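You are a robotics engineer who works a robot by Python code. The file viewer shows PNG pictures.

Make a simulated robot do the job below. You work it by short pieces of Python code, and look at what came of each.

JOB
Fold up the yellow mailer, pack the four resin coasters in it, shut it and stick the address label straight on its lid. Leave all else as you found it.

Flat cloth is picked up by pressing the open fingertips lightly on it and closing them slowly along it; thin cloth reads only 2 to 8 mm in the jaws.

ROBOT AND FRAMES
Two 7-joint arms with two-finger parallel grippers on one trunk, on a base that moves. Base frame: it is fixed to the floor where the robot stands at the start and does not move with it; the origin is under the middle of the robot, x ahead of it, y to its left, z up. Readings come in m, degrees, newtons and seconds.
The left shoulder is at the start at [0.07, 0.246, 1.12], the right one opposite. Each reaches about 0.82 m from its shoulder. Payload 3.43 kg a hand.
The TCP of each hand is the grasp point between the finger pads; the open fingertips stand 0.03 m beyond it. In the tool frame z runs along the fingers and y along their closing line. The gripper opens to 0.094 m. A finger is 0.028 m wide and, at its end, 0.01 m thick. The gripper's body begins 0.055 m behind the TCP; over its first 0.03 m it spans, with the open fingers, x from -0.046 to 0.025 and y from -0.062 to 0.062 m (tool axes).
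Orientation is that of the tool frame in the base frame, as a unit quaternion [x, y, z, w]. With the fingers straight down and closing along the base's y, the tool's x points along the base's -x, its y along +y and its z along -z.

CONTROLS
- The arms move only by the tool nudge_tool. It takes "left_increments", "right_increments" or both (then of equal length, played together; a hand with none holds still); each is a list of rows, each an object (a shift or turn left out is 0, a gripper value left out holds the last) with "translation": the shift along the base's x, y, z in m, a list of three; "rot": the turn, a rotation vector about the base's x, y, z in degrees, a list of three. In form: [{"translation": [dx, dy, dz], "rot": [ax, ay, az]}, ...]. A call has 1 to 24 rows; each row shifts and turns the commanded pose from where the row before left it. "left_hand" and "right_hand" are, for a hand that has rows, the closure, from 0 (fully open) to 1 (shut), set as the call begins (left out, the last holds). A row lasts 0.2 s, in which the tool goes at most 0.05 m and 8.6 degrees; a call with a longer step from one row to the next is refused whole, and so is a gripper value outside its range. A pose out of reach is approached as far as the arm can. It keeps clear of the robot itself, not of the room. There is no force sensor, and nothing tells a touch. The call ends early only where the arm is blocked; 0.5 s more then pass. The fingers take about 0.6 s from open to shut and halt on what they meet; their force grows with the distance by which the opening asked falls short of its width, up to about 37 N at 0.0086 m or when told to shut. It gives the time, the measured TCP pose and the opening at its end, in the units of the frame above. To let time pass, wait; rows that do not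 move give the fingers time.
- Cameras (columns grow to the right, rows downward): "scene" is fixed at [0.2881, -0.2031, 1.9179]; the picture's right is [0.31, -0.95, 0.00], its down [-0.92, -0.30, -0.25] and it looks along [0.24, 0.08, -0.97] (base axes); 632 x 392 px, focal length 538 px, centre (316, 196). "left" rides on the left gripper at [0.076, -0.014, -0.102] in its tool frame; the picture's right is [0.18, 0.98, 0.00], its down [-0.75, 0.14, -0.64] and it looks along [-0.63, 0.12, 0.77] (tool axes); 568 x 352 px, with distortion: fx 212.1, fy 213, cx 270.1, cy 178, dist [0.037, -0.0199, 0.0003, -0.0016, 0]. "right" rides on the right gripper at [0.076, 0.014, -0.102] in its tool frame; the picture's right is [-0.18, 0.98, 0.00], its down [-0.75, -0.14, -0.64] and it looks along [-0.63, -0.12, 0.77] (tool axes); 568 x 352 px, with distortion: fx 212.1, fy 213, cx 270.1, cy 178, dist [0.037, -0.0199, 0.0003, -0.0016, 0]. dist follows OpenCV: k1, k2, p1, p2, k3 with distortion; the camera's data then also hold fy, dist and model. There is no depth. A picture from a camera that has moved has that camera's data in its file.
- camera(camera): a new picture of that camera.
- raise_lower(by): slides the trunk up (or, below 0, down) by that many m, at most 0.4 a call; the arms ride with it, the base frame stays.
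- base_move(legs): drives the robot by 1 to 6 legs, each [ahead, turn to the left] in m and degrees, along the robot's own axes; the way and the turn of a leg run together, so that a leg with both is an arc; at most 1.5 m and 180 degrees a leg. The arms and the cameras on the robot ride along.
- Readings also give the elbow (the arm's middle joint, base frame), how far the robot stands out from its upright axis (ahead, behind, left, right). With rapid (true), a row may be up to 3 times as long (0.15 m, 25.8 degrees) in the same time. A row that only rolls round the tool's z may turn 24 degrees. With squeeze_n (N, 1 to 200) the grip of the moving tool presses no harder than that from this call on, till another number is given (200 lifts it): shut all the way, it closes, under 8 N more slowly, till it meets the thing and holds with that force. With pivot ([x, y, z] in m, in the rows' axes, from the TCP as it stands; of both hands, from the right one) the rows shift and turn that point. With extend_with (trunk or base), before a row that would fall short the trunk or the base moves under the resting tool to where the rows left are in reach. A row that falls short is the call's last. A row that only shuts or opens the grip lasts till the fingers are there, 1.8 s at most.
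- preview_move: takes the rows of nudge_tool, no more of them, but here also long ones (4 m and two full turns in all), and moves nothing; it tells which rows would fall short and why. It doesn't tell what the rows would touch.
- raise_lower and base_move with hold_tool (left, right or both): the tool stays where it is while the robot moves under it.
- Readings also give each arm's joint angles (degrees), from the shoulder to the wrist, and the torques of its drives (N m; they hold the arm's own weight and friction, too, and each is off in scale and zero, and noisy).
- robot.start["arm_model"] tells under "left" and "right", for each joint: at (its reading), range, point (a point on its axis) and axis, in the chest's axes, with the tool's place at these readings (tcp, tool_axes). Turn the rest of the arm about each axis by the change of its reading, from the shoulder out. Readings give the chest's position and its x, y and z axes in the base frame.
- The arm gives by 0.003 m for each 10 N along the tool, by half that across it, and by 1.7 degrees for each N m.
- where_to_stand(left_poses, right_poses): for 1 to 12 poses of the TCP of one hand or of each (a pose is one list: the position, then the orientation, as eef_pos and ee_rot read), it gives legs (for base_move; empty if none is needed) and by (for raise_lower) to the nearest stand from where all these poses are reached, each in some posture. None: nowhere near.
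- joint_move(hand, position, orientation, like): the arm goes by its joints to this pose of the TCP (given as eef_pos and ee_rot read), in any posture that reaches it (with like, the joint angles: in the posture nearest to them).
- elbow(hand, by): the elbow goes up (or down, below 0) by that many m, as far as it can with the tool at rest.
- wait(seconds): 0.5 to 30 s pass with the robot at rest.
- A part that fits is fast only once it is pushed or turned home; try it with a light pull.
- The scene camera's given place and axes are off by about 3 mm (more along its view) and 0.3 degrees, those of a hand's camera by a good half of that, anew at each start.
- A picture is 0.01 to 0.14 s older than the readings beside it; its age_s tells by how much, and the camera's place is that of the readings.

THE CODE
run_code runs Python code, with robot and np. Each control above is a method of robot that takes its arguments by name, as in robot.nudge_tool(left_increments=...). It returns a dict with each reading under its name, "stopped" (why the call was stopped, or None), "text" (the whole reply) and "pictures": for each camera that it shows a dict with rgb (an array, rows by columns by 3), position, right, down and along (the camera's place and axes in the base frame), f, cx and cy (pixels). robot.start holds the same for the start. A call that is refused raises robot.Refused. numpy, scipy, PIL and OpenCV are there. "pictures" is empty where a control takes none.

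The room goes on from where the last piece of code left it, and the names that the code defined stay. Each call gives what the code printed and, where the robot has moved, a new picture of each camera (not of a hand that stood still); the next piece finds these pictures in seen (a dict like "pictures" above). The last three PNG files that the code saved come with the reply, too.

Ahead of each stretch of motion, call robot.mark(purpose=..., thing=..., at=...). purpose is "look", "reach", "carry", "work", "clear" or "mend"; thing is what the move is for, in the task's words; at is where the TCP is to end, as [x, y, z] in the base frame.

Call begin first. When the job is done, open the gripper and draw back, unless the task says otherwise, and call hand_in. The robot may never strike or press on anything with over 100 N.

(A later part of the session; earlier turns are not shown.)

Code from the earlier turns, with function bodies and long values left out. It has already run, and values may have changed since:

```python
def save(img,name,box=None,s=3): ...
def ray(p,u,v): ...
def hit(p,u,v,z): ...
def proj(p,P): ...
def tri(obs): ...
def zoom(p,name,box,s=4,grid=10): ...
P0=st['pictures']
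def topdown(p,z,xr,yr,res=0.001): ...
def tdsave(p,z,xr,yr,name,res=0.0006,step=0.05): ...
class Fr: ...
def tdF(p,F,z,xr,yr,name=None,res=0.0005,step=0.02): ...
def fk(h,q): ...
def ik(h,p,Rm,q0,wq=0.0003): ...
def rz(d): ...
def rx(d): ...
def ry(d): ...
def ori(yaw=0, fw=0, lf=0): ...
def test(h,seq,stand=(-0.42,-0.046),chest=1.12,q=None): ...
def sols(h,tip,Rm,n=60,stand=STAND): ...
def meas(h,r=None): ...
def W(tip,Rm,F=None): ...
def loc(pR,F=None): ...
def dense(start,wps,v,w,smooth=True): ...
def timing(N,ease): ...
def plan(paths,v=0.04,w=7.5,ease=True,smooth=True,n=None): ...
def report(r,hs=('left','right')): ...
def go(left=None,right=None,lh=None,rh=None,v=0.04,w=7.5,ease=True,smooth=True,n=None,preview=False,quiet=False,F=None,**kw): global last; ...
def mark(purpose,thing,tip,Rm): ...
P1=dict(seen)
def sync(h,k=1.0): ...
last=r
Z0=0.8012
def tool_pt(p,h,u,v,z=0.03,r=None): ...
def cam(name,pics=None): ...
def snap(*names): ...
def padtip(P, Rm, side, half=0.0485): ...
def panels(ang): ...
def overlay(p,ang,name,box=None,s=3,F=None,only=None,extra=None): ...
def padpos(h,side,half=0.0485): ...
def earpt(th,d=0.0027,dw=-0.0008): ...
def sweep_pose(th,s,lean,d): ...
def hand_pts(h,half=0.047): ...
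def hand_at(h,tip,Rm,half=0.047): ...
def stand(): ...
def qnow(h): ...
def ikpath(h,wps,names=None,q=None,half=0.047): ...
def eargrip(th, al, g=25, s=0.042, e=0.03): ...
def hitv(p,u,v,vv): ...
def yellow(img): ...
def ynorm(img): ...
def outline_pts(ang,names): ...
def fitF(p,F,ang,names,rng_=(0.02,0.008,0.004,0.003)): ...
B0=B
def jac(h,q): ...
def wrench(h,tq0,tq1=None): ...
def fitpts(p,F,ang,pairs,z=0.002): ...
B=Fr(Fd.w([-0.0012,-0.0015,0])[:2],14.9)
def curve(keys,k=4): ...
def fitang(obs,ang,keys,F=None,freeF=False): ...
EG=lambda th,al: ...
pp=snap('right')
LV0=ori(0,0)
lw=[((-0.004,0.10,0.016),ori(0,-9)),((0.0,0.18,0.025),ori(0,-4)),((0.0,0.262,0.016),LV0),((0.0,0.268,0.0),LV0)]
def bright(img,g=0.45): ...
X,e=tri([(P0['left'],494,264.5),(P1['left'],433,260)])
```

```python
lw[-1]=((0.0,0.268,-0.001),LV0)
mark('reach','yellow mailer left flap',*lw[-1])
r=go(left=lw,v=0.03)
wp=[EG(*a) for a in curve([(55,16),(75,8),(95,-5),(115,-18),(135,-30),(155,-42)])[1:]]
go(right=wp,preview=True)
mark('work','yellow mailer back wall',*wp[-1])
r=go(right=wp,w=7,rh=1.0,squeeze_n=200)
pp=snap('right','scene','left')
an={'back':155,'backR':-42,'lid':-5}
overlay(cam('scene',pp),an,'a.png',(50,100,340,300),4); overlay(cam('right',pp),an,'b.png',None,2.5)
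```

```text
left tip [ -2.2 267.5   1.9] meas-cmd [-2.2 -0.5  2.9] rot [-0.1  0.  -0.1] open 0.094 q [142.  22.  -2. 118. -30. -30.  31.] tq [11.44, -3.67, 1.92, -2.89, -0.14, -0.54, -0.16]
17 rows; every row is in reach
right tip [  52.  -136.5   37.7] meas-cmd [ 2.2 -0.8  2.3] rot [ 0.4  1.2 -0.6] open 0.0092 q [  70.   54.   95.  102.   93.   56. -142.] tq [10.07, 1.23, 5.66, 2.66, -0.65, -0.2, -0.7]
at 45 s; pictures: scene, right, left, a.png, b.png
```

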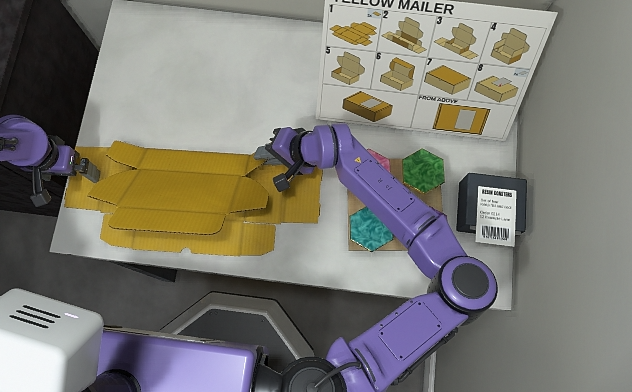

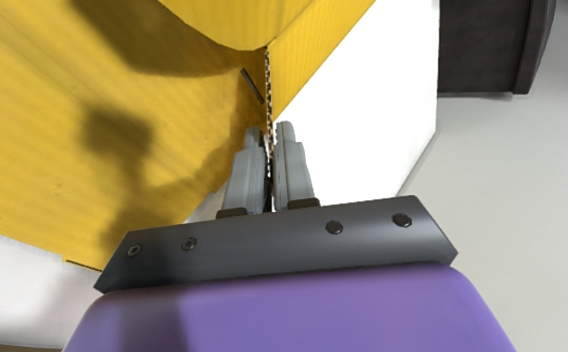

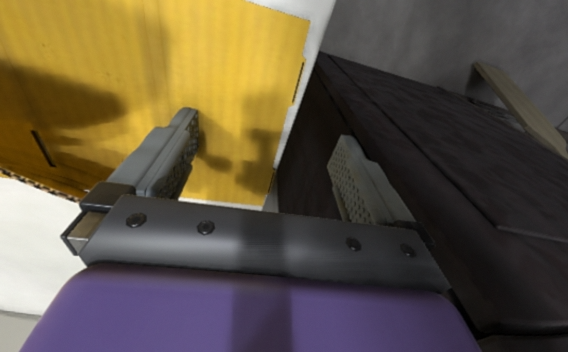

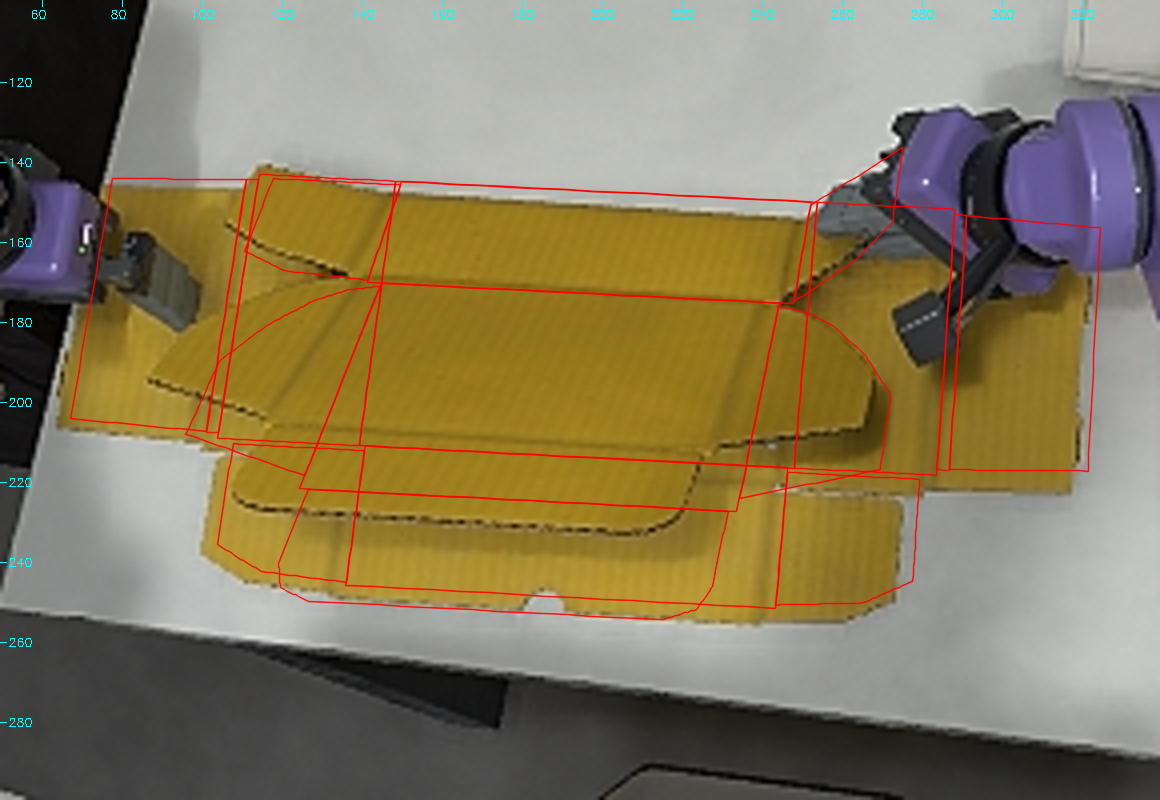

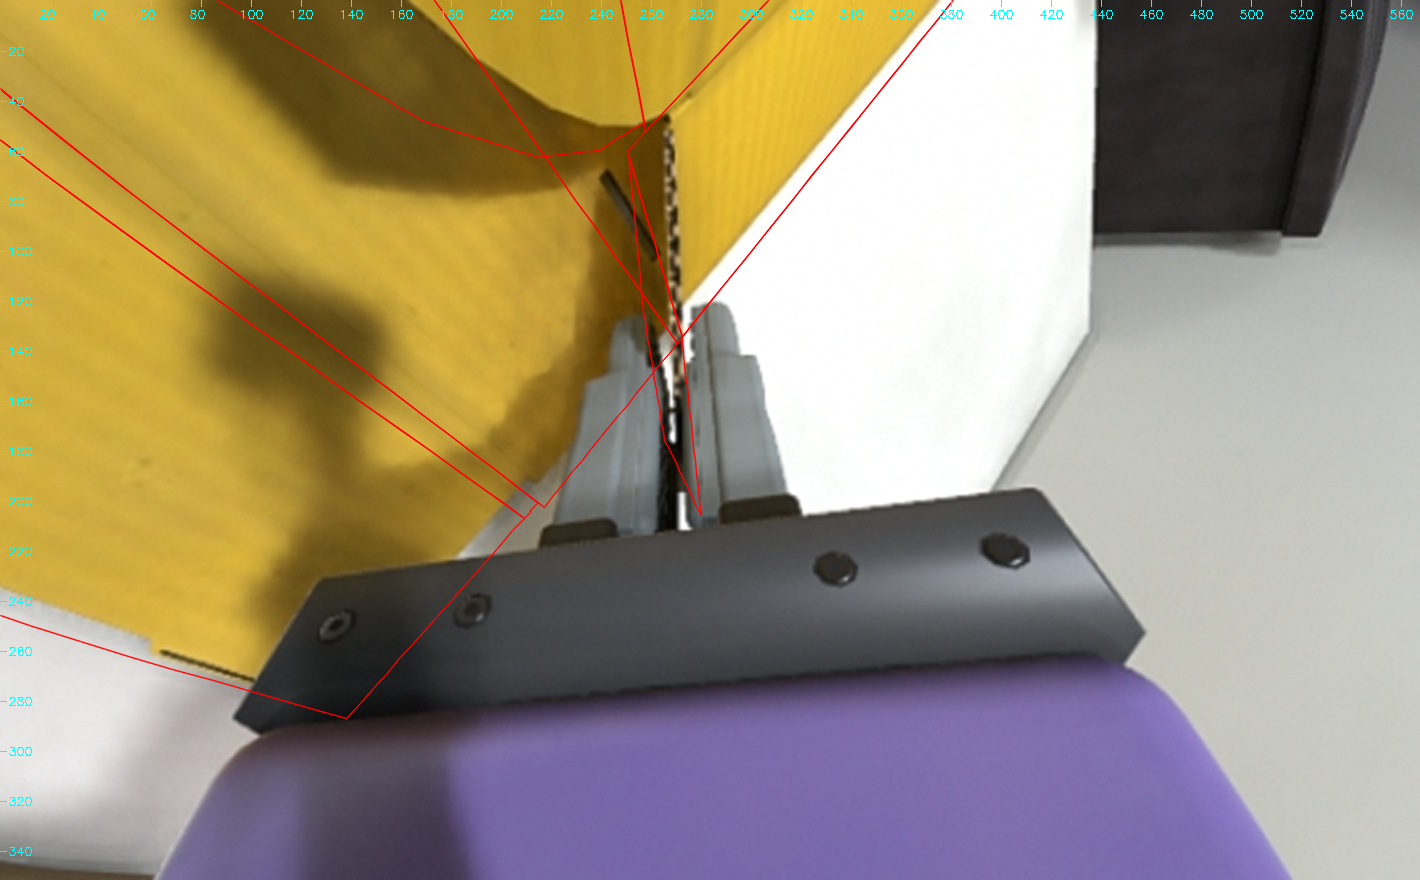

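```python
Ps=cam('scene',pp); Pr=cam('right',pp)
Fe=fitF(Ps,Fr(B.w([-0.005,0.005,0])[:2],B.deg-0.7),{},['front','frontL','frontR','inL','inR'])
print(B.l(Fe.c))
Be=Fr(Fe.w([-0.0012,-0.0015,0])[:2],Fe.deg)
obs=[(Ps,'dustL',5,(85.7,194.2)),(Ps,'dustR',5,(265.3,205.7)),(Pr,'back',1,(266,46))]
an,_=fitang(obs,{'back':145,'lid':-5,'backR':-42},['back','lid'],F=Be)
overlay(Ps,an,'a.png',(50,110,340,270),5,F=Be); overlay(Pr,an,'b.png',None,2.5,F=Be); overlay(cam('left',pp),an,'c.png',None,2.5,F=Be)
report(last)
```

```text
fit n 141 rms 0.9 c [0.5102 0.145 ] deg 14.14 grow -0.8
[-0.0082  0.0064  0.    ]
{'back': 143.2, 'lid': -7.7} res [ 1.2 -0.1  0.1 -0.1 -0.1  0.2] 
left tip [ -2.3 269.2   1.8] meas-cmd [-2.3  1.2  2.8] rot [-0.1  0.  -0.2] open 0.094 q [142.  22.  -3. 118. -30. -30.  31.] tq [11.0, -4.34, 2.83, -3.73, -0.06, -0.12, 0.01]
right tip [  52.  -136.5   37.7] meas-cmd [ 2.2 -0.8  2.3] rot [ 0.4  1.2 -0.6] open 0.0092 q [  70.   54.   95.  102.   93.   56. -142.] tq [10.07, 1.23, 5.66, 2.66, -0.65, -0.2, -0.7]
at 45 s; pictures: a.png, b.png, c.png
```

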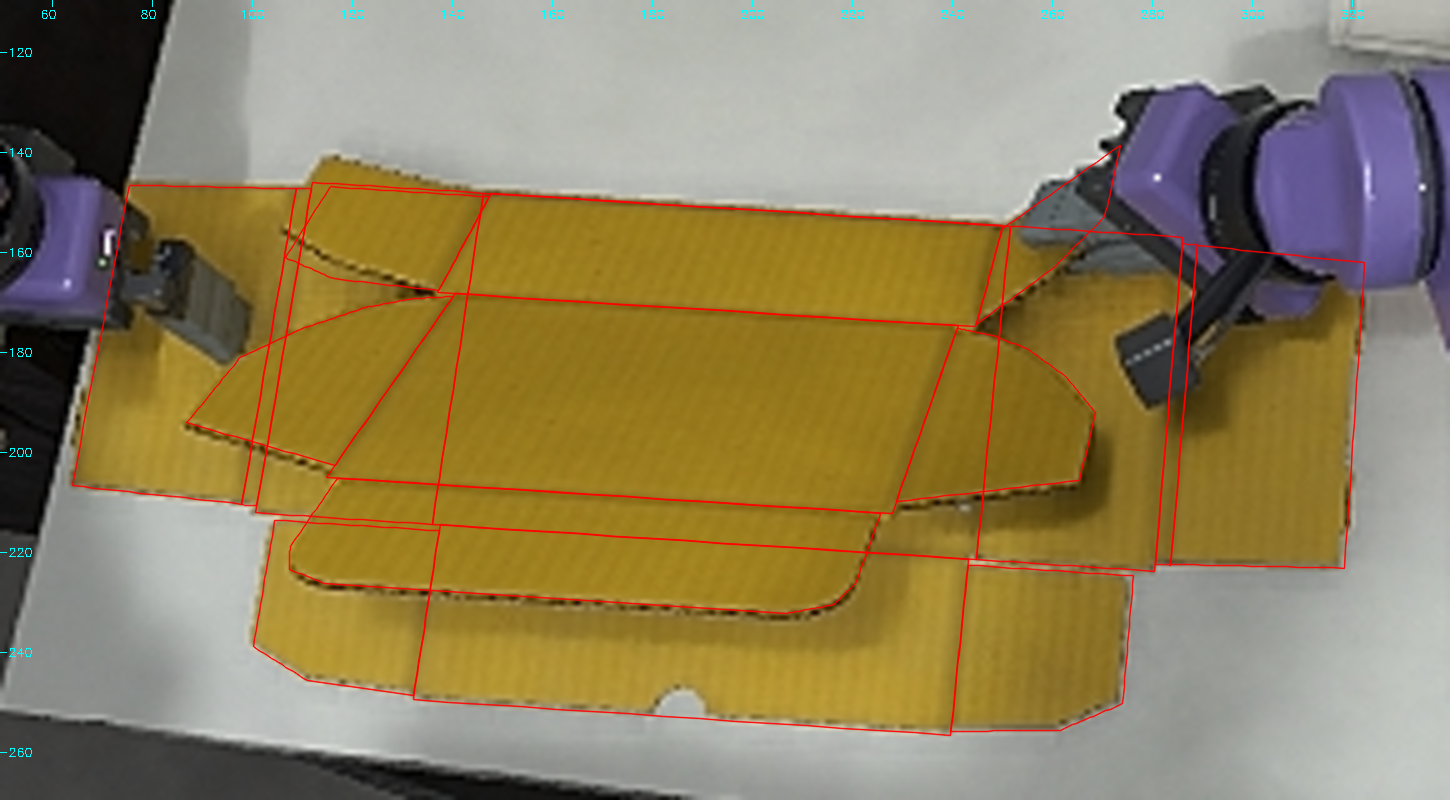

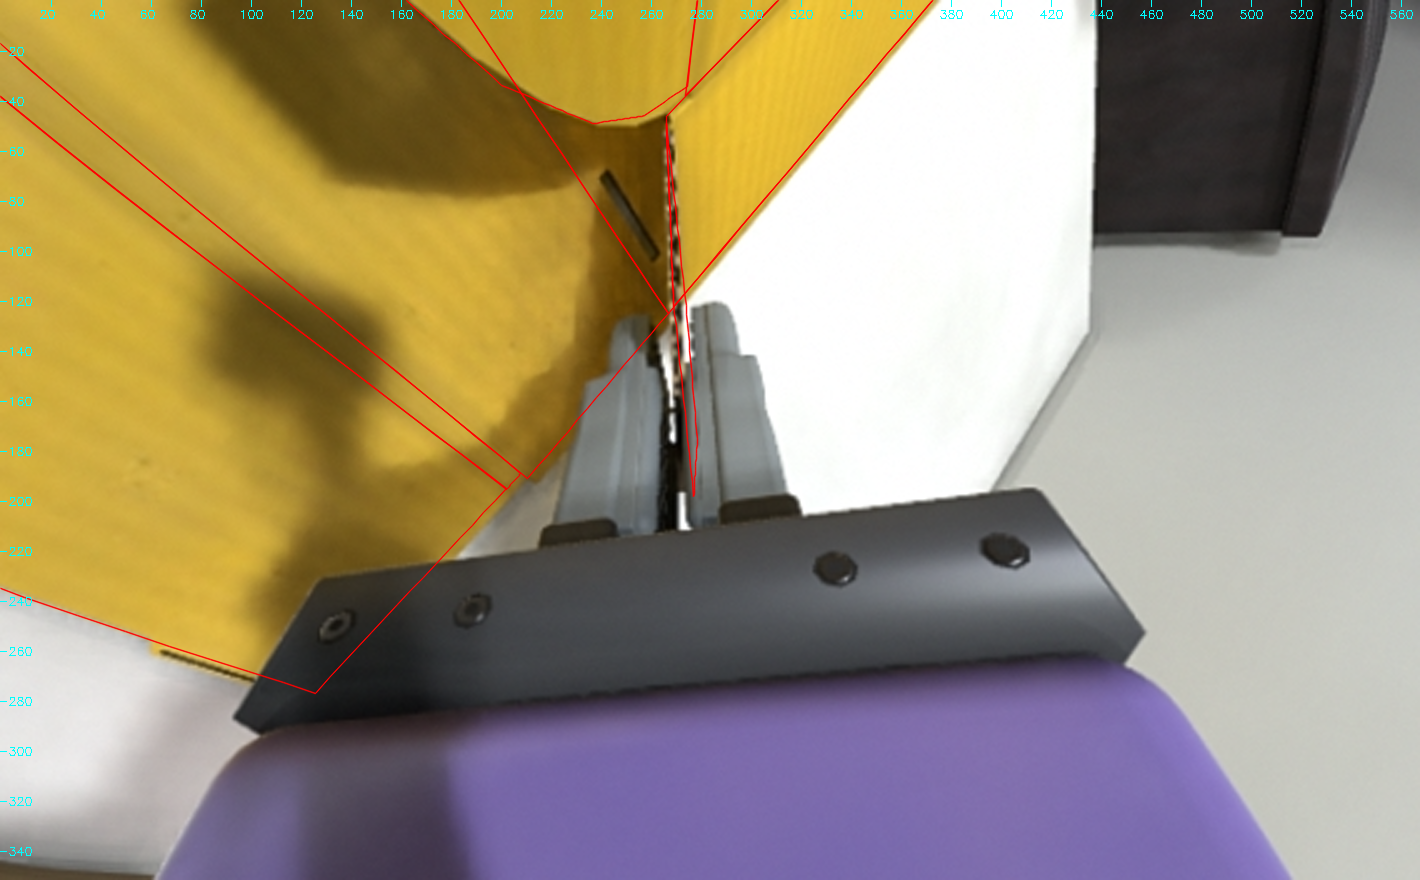

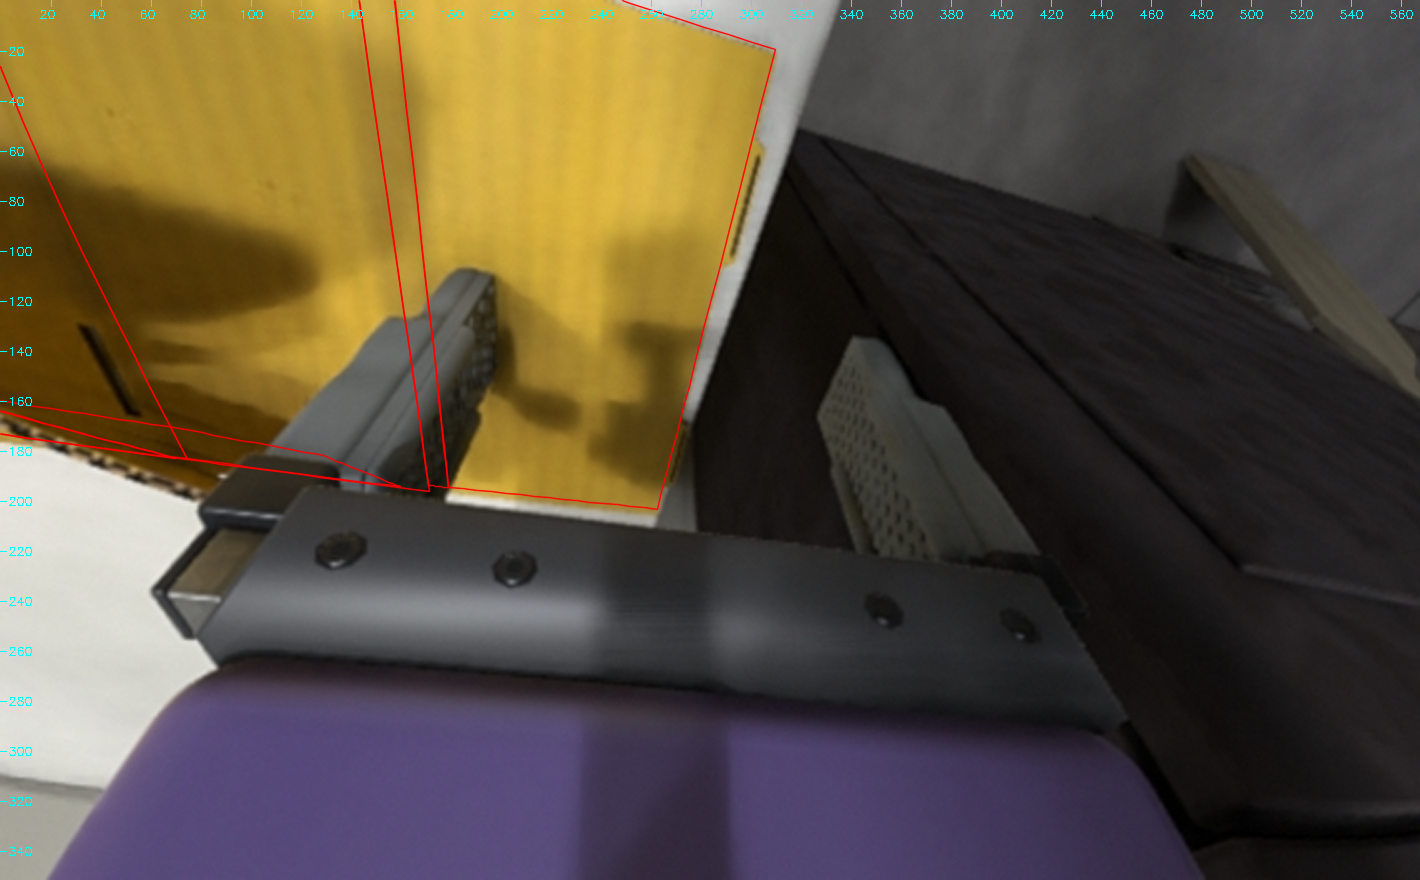

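```python
for dt in (4,10):
    r=robot.wait(seconds=dt); last=r; report(r,['right'])
pq=snap('right','scene')
overlay(cam('scene',pq),an,'a.png',(50,110,340,270),5,F=Be)
```

```text
right tip [  50.2 -135.3   37.1] meas-cmd [0.4 0.5 1.6] rot [-0.2  0.3 -1.1] open 0.0078 q [  70.   54.   94.  103.   92.   55. -140.] tq [11.64, 2.02, 6.88, 1.1, -0.54, -0.31, -0.62]
right tip [  50.5 -135.3   37. ] meas-cmd [0.7 0.4 1.5] rot [-0.2  0.2 -1.3] open 0.0077 q [  70.   54.   94.  103.   92.   55. -140.] tq [11.7, 2.06, 6.93, 1.2, -0.54, -0.26, -0.67]
at 60 s; pictures: scene, a.png
```

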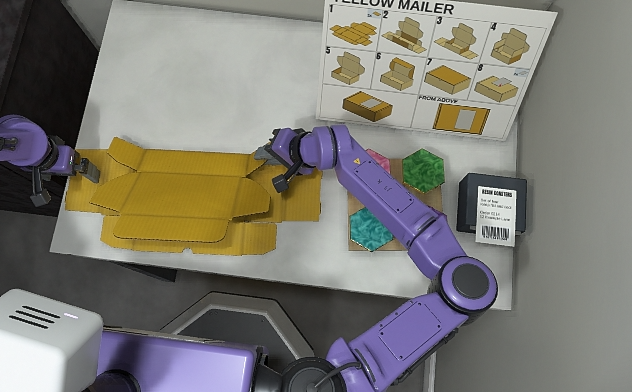

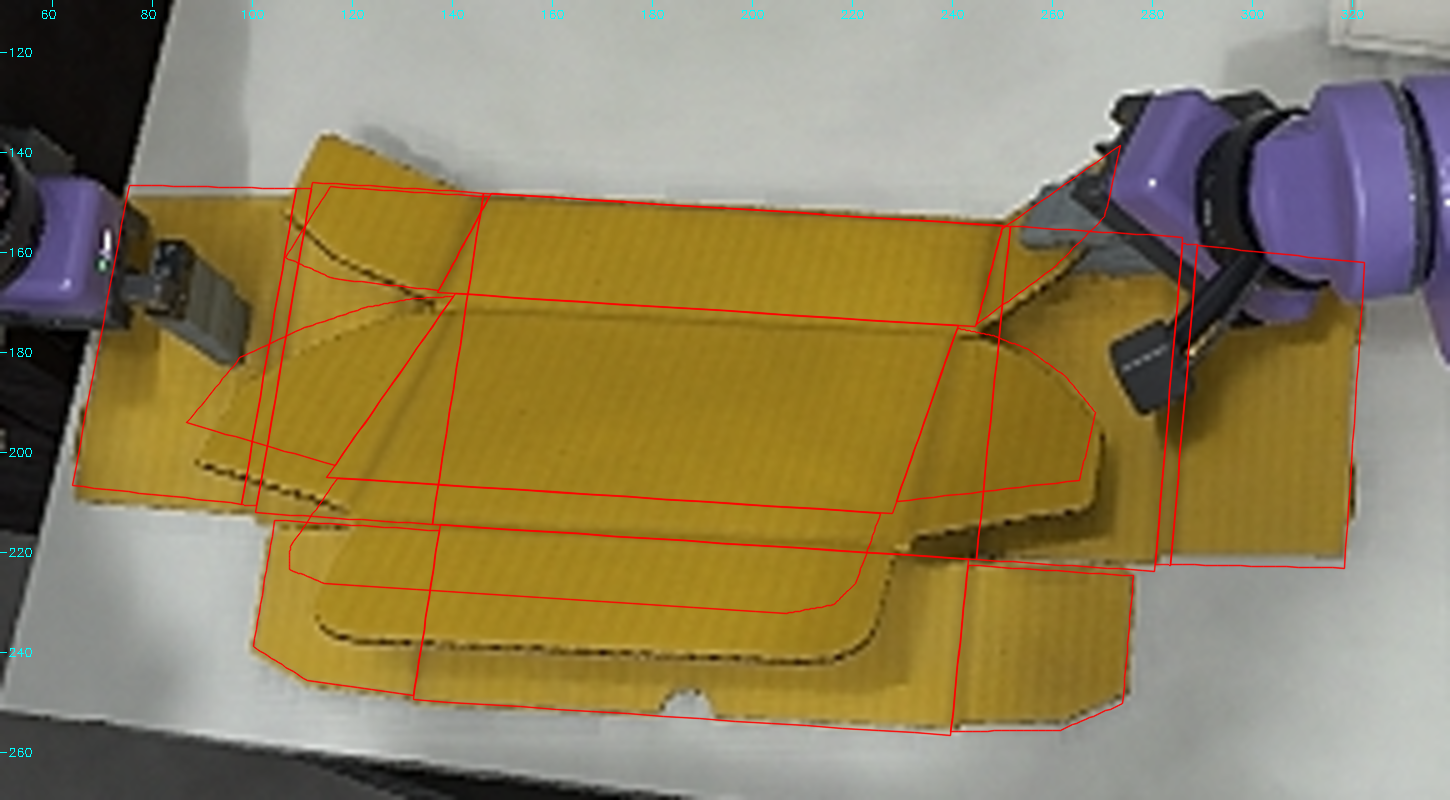

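```python
wp=[EG(*a) for a in curve([(155,-42),(167,-48),(178,-52)])[1:]]
mark('work','yellow mailer back wall',*wp[-1])
r=go(right=wp,w=4.5)
pp=snap('right','scene')
an={'back':170,'backR':-52,'lid':-7.7}
overlay(cam('scene',pp),an,'a.png',(50,110,340,290),5,F=Be); overlay(cam('right',pp),an,'b.png',None,2.5,F=Be)
```

```text
right tip [  42.1 -133.2   35.4] meas-cmd [ 3.6 -1.4  8.7] rot [ 0.7  0.9 -0.6] open 0.0136 q [  72.   59.   89.  118.   62.   42. -124.] tq [4.02, -0.33, -0.83, 4.4, -0.07, 1.12, -0.87]
at 62 s; pictures: scene, right, a.png, b.png
```

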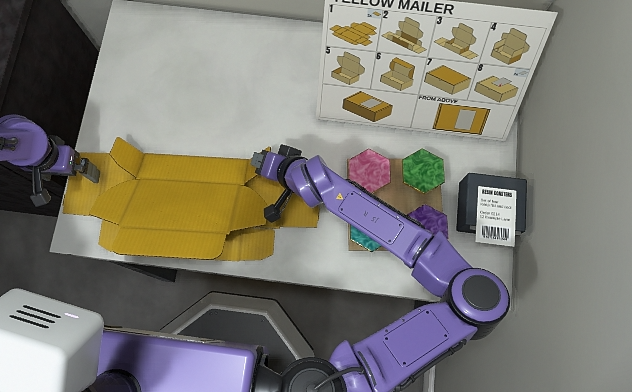

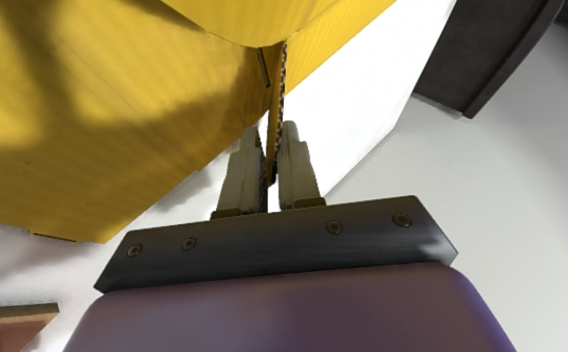

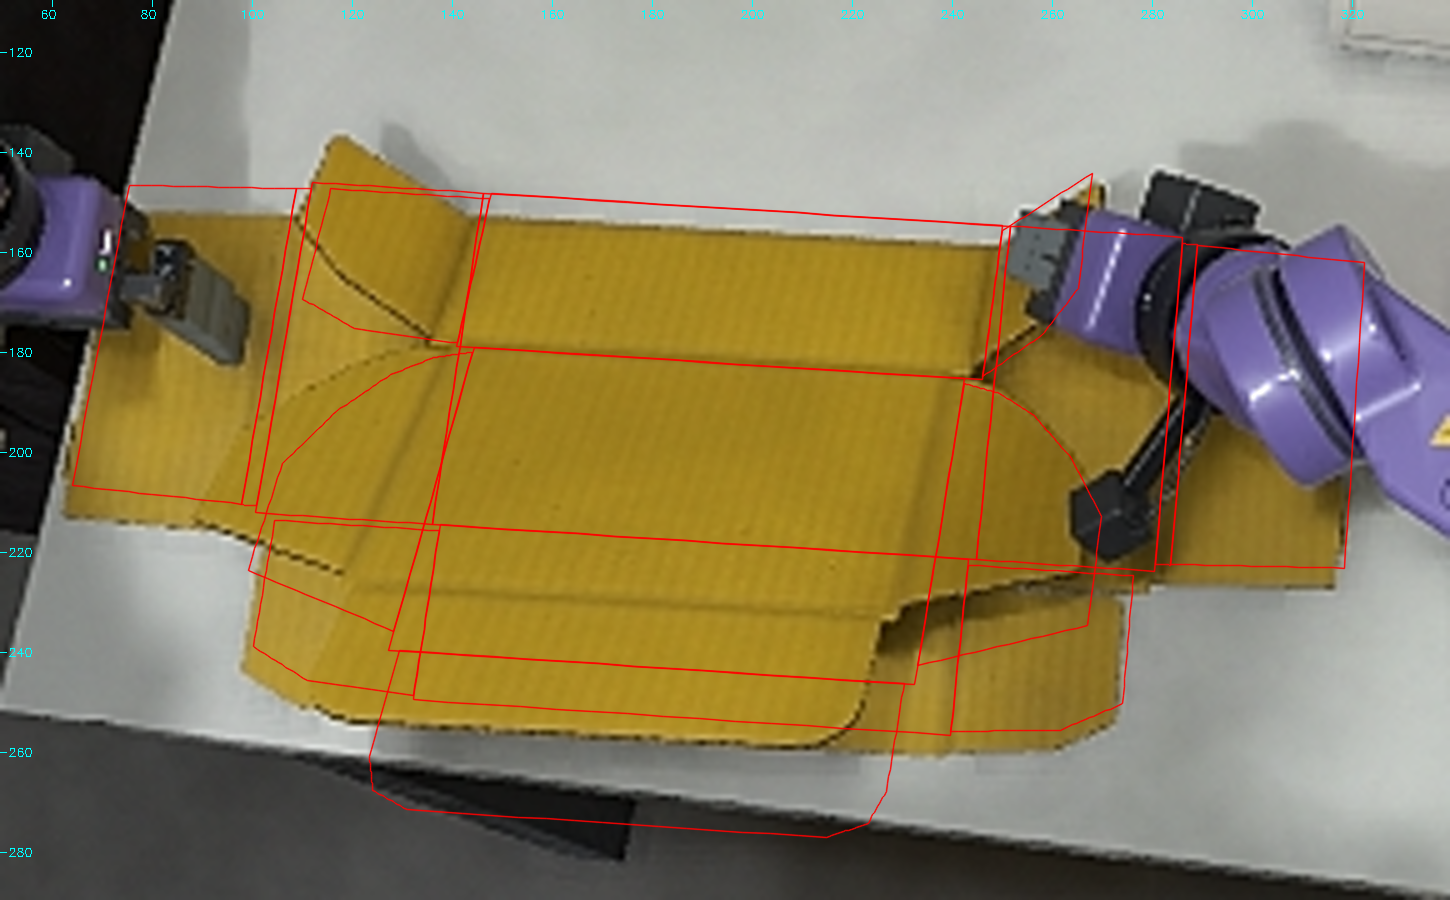

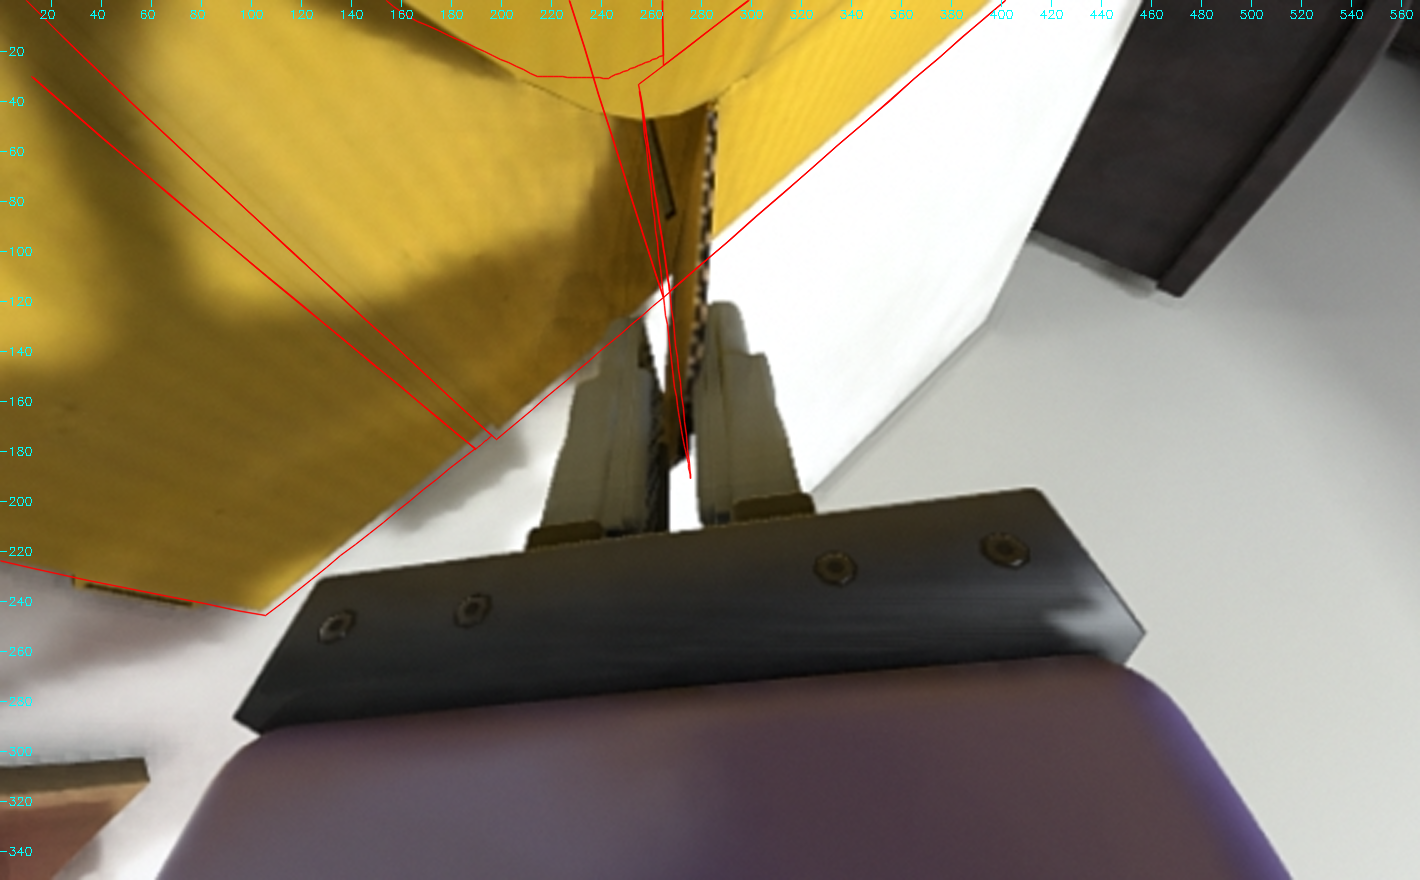

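```python
Ps=cam('scene',pp); Pr=cam('right',pp)
Fe=fitF(Ps,Fr(Be.w([-0.009,0.004,0])[:2],Be.deg),{},['frontR','inL','inR'])
print(B.l(Fe.c))
Be=Fr(Fe.w([-0.0012,-0.0015,0])[:2],Fe.deg)
an,_=fitang([(Ps,'dustL',5,(88,213.8)),(Pr,'back',1,(284,40))],{'back':155,'lid':-7,'backR':-52},['back','lid'],F=Be)
B=Be
print(loc(meas('right'))[0],eargrip(an['back'],-52,s=0.037,e=0.031)[0])
EG=lambda th,al:eargrip(th,al,s=0.033,e=0.040)
wp=[EG(*a) for a in curve([(160,-46),(135,-30),(110,-12),(90,3),(72,12)])]
mark('work','yellow mailer back wall',*wp[-1])
r=go(right=wp,w=7,rh=0.6)
pp=snap('right','scene')
an={'back':68,'backR':5,'lid':-7.7}
overlay(cam('scene',pp),an,'a.png',(50,10,340,290),4); overlay(cam('right',pp),an,'b.png',None,2.5)
```

```text
fit n 74 rms 0.98 c [0.4983 0.1438] deg 14.69 grow -0.7
[-0.02    0.0084  0.    ]
{'back': 151.5, 'lid': -5.8} res [ 0.9 -0.3  1.3 -1.1] 
[ 0.0638 -0.1398  0.0354] [ 0.0537 -0.1318  0.0401]
right tip [  75.2 -153.3   34.7] meas-cmd [-1.7 -1.5 -0.2] rot [-0.1 -0.1  0.1] open 0.0376 q [ 66.  54.  92.  91. 128.  57. -84.] tq [13.45, 2.4, 9.07, 2.17, 0.69, 0.16, 0.07]
at 67 s; pictures: scene, right, a.png, b.png
```

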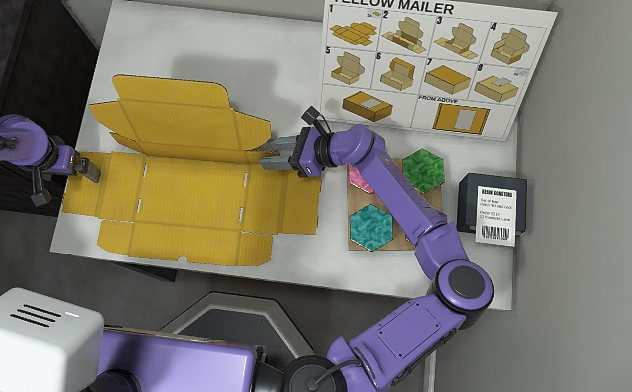

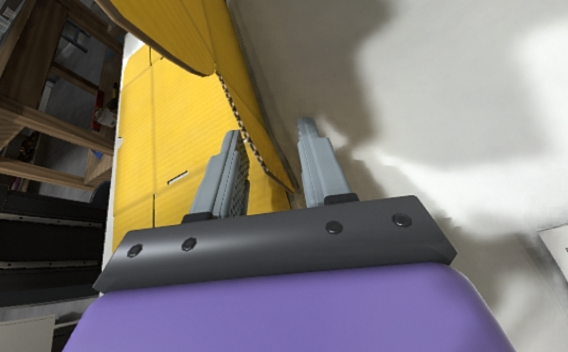

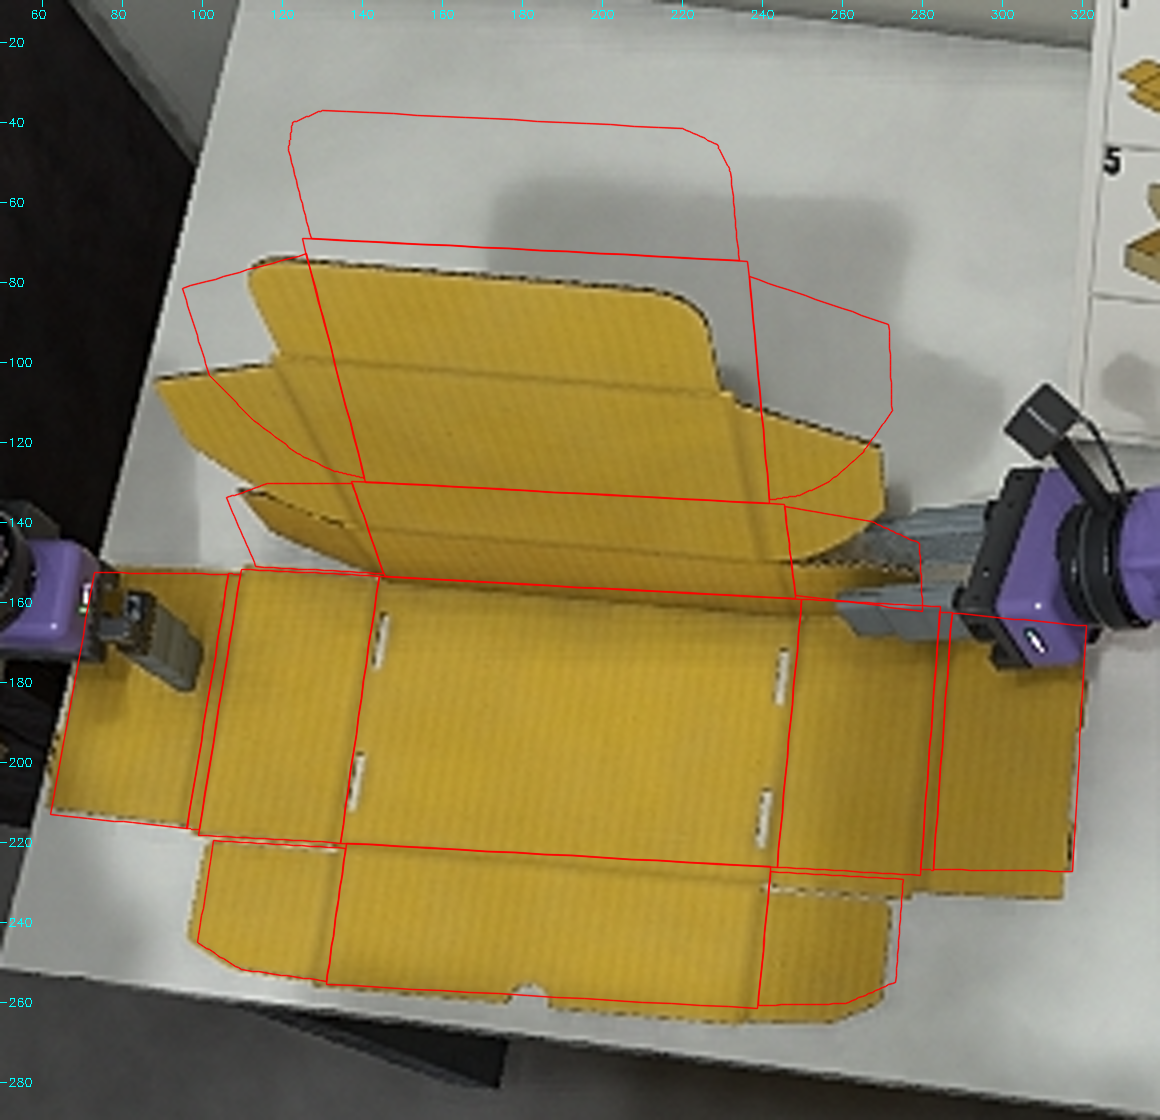

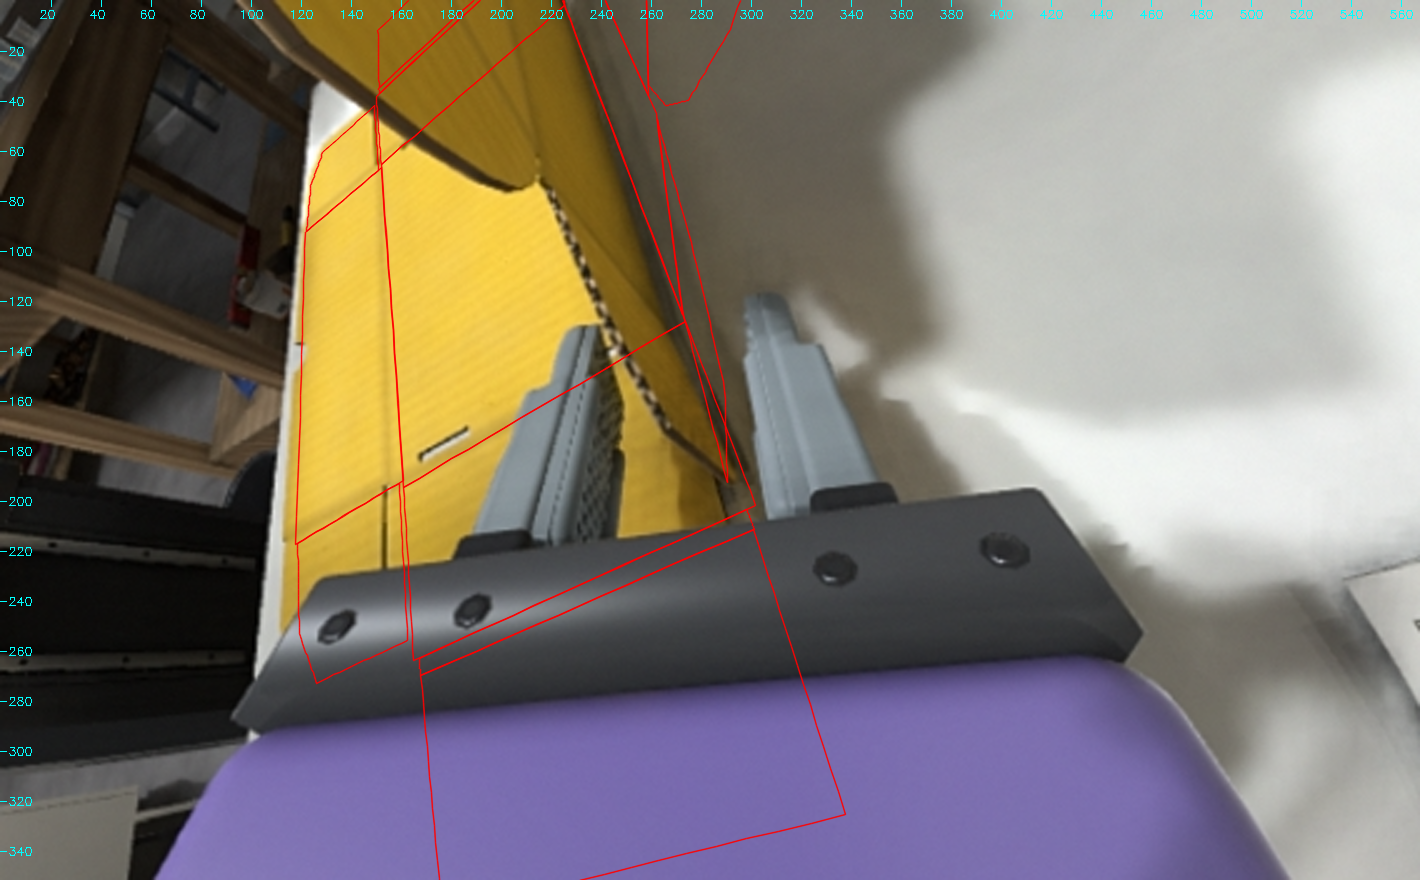

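```python
Ps=cam('scene',pp); Pr=cam('right',pp)
def refit(Ps,F,names,ang={}):
    Fe=fitF(Ps,F,ang,names); return Fr(Fe.w([-0.0012,-0.0015,0])[:2],Fe.deg)
B=refit(Ps,Fr(B.w([-0.006,0.001,0])[:2],B.deg-1.3),['front','frontL','frontR','inL','inR'])
obs=[(Ps,'dustL',5,(88,104)),(Ps,'dustR',5,(269.5,121)),(Ps,'lid',1,(232.5,108)),(Pr,'back',1,(217,72)),(Pr,'backR',2,(266,171)),(Ps,'backL',2,(108.5,131.5))]
an,_=fitang(obs,{'back':88,'lid':-7,'backR':-10,'backL':-20},['back','lid','backR','backL'])
overlay(Ps,an,'a.png',(50,60,340,290),4); overlay(Pr,an,'b.png',(100,0,400,240),4.5)
pl=snap('left'); overlay(cam('left',pl),an,'c.png',None,2.5)
print(B0.l(B.c),B.deg)
```

```text
fit n 141 rms 0.86 c [0.4919 0.142 ] deg 12.63 grow -0.9
{'back': 84.6, 'lid': -5.5, 'backR': -6.9, 'backL': -16.9} res [ 0.4  0.9  0.6 -0.3  0.5 -0.2  0.1  0.4  0.6  1.   0.9  0.5] 
[-0.0213  0.0068  0.    ] 12.62501721222846
at 67 s; pictures: a.png, b.png, c.png
```

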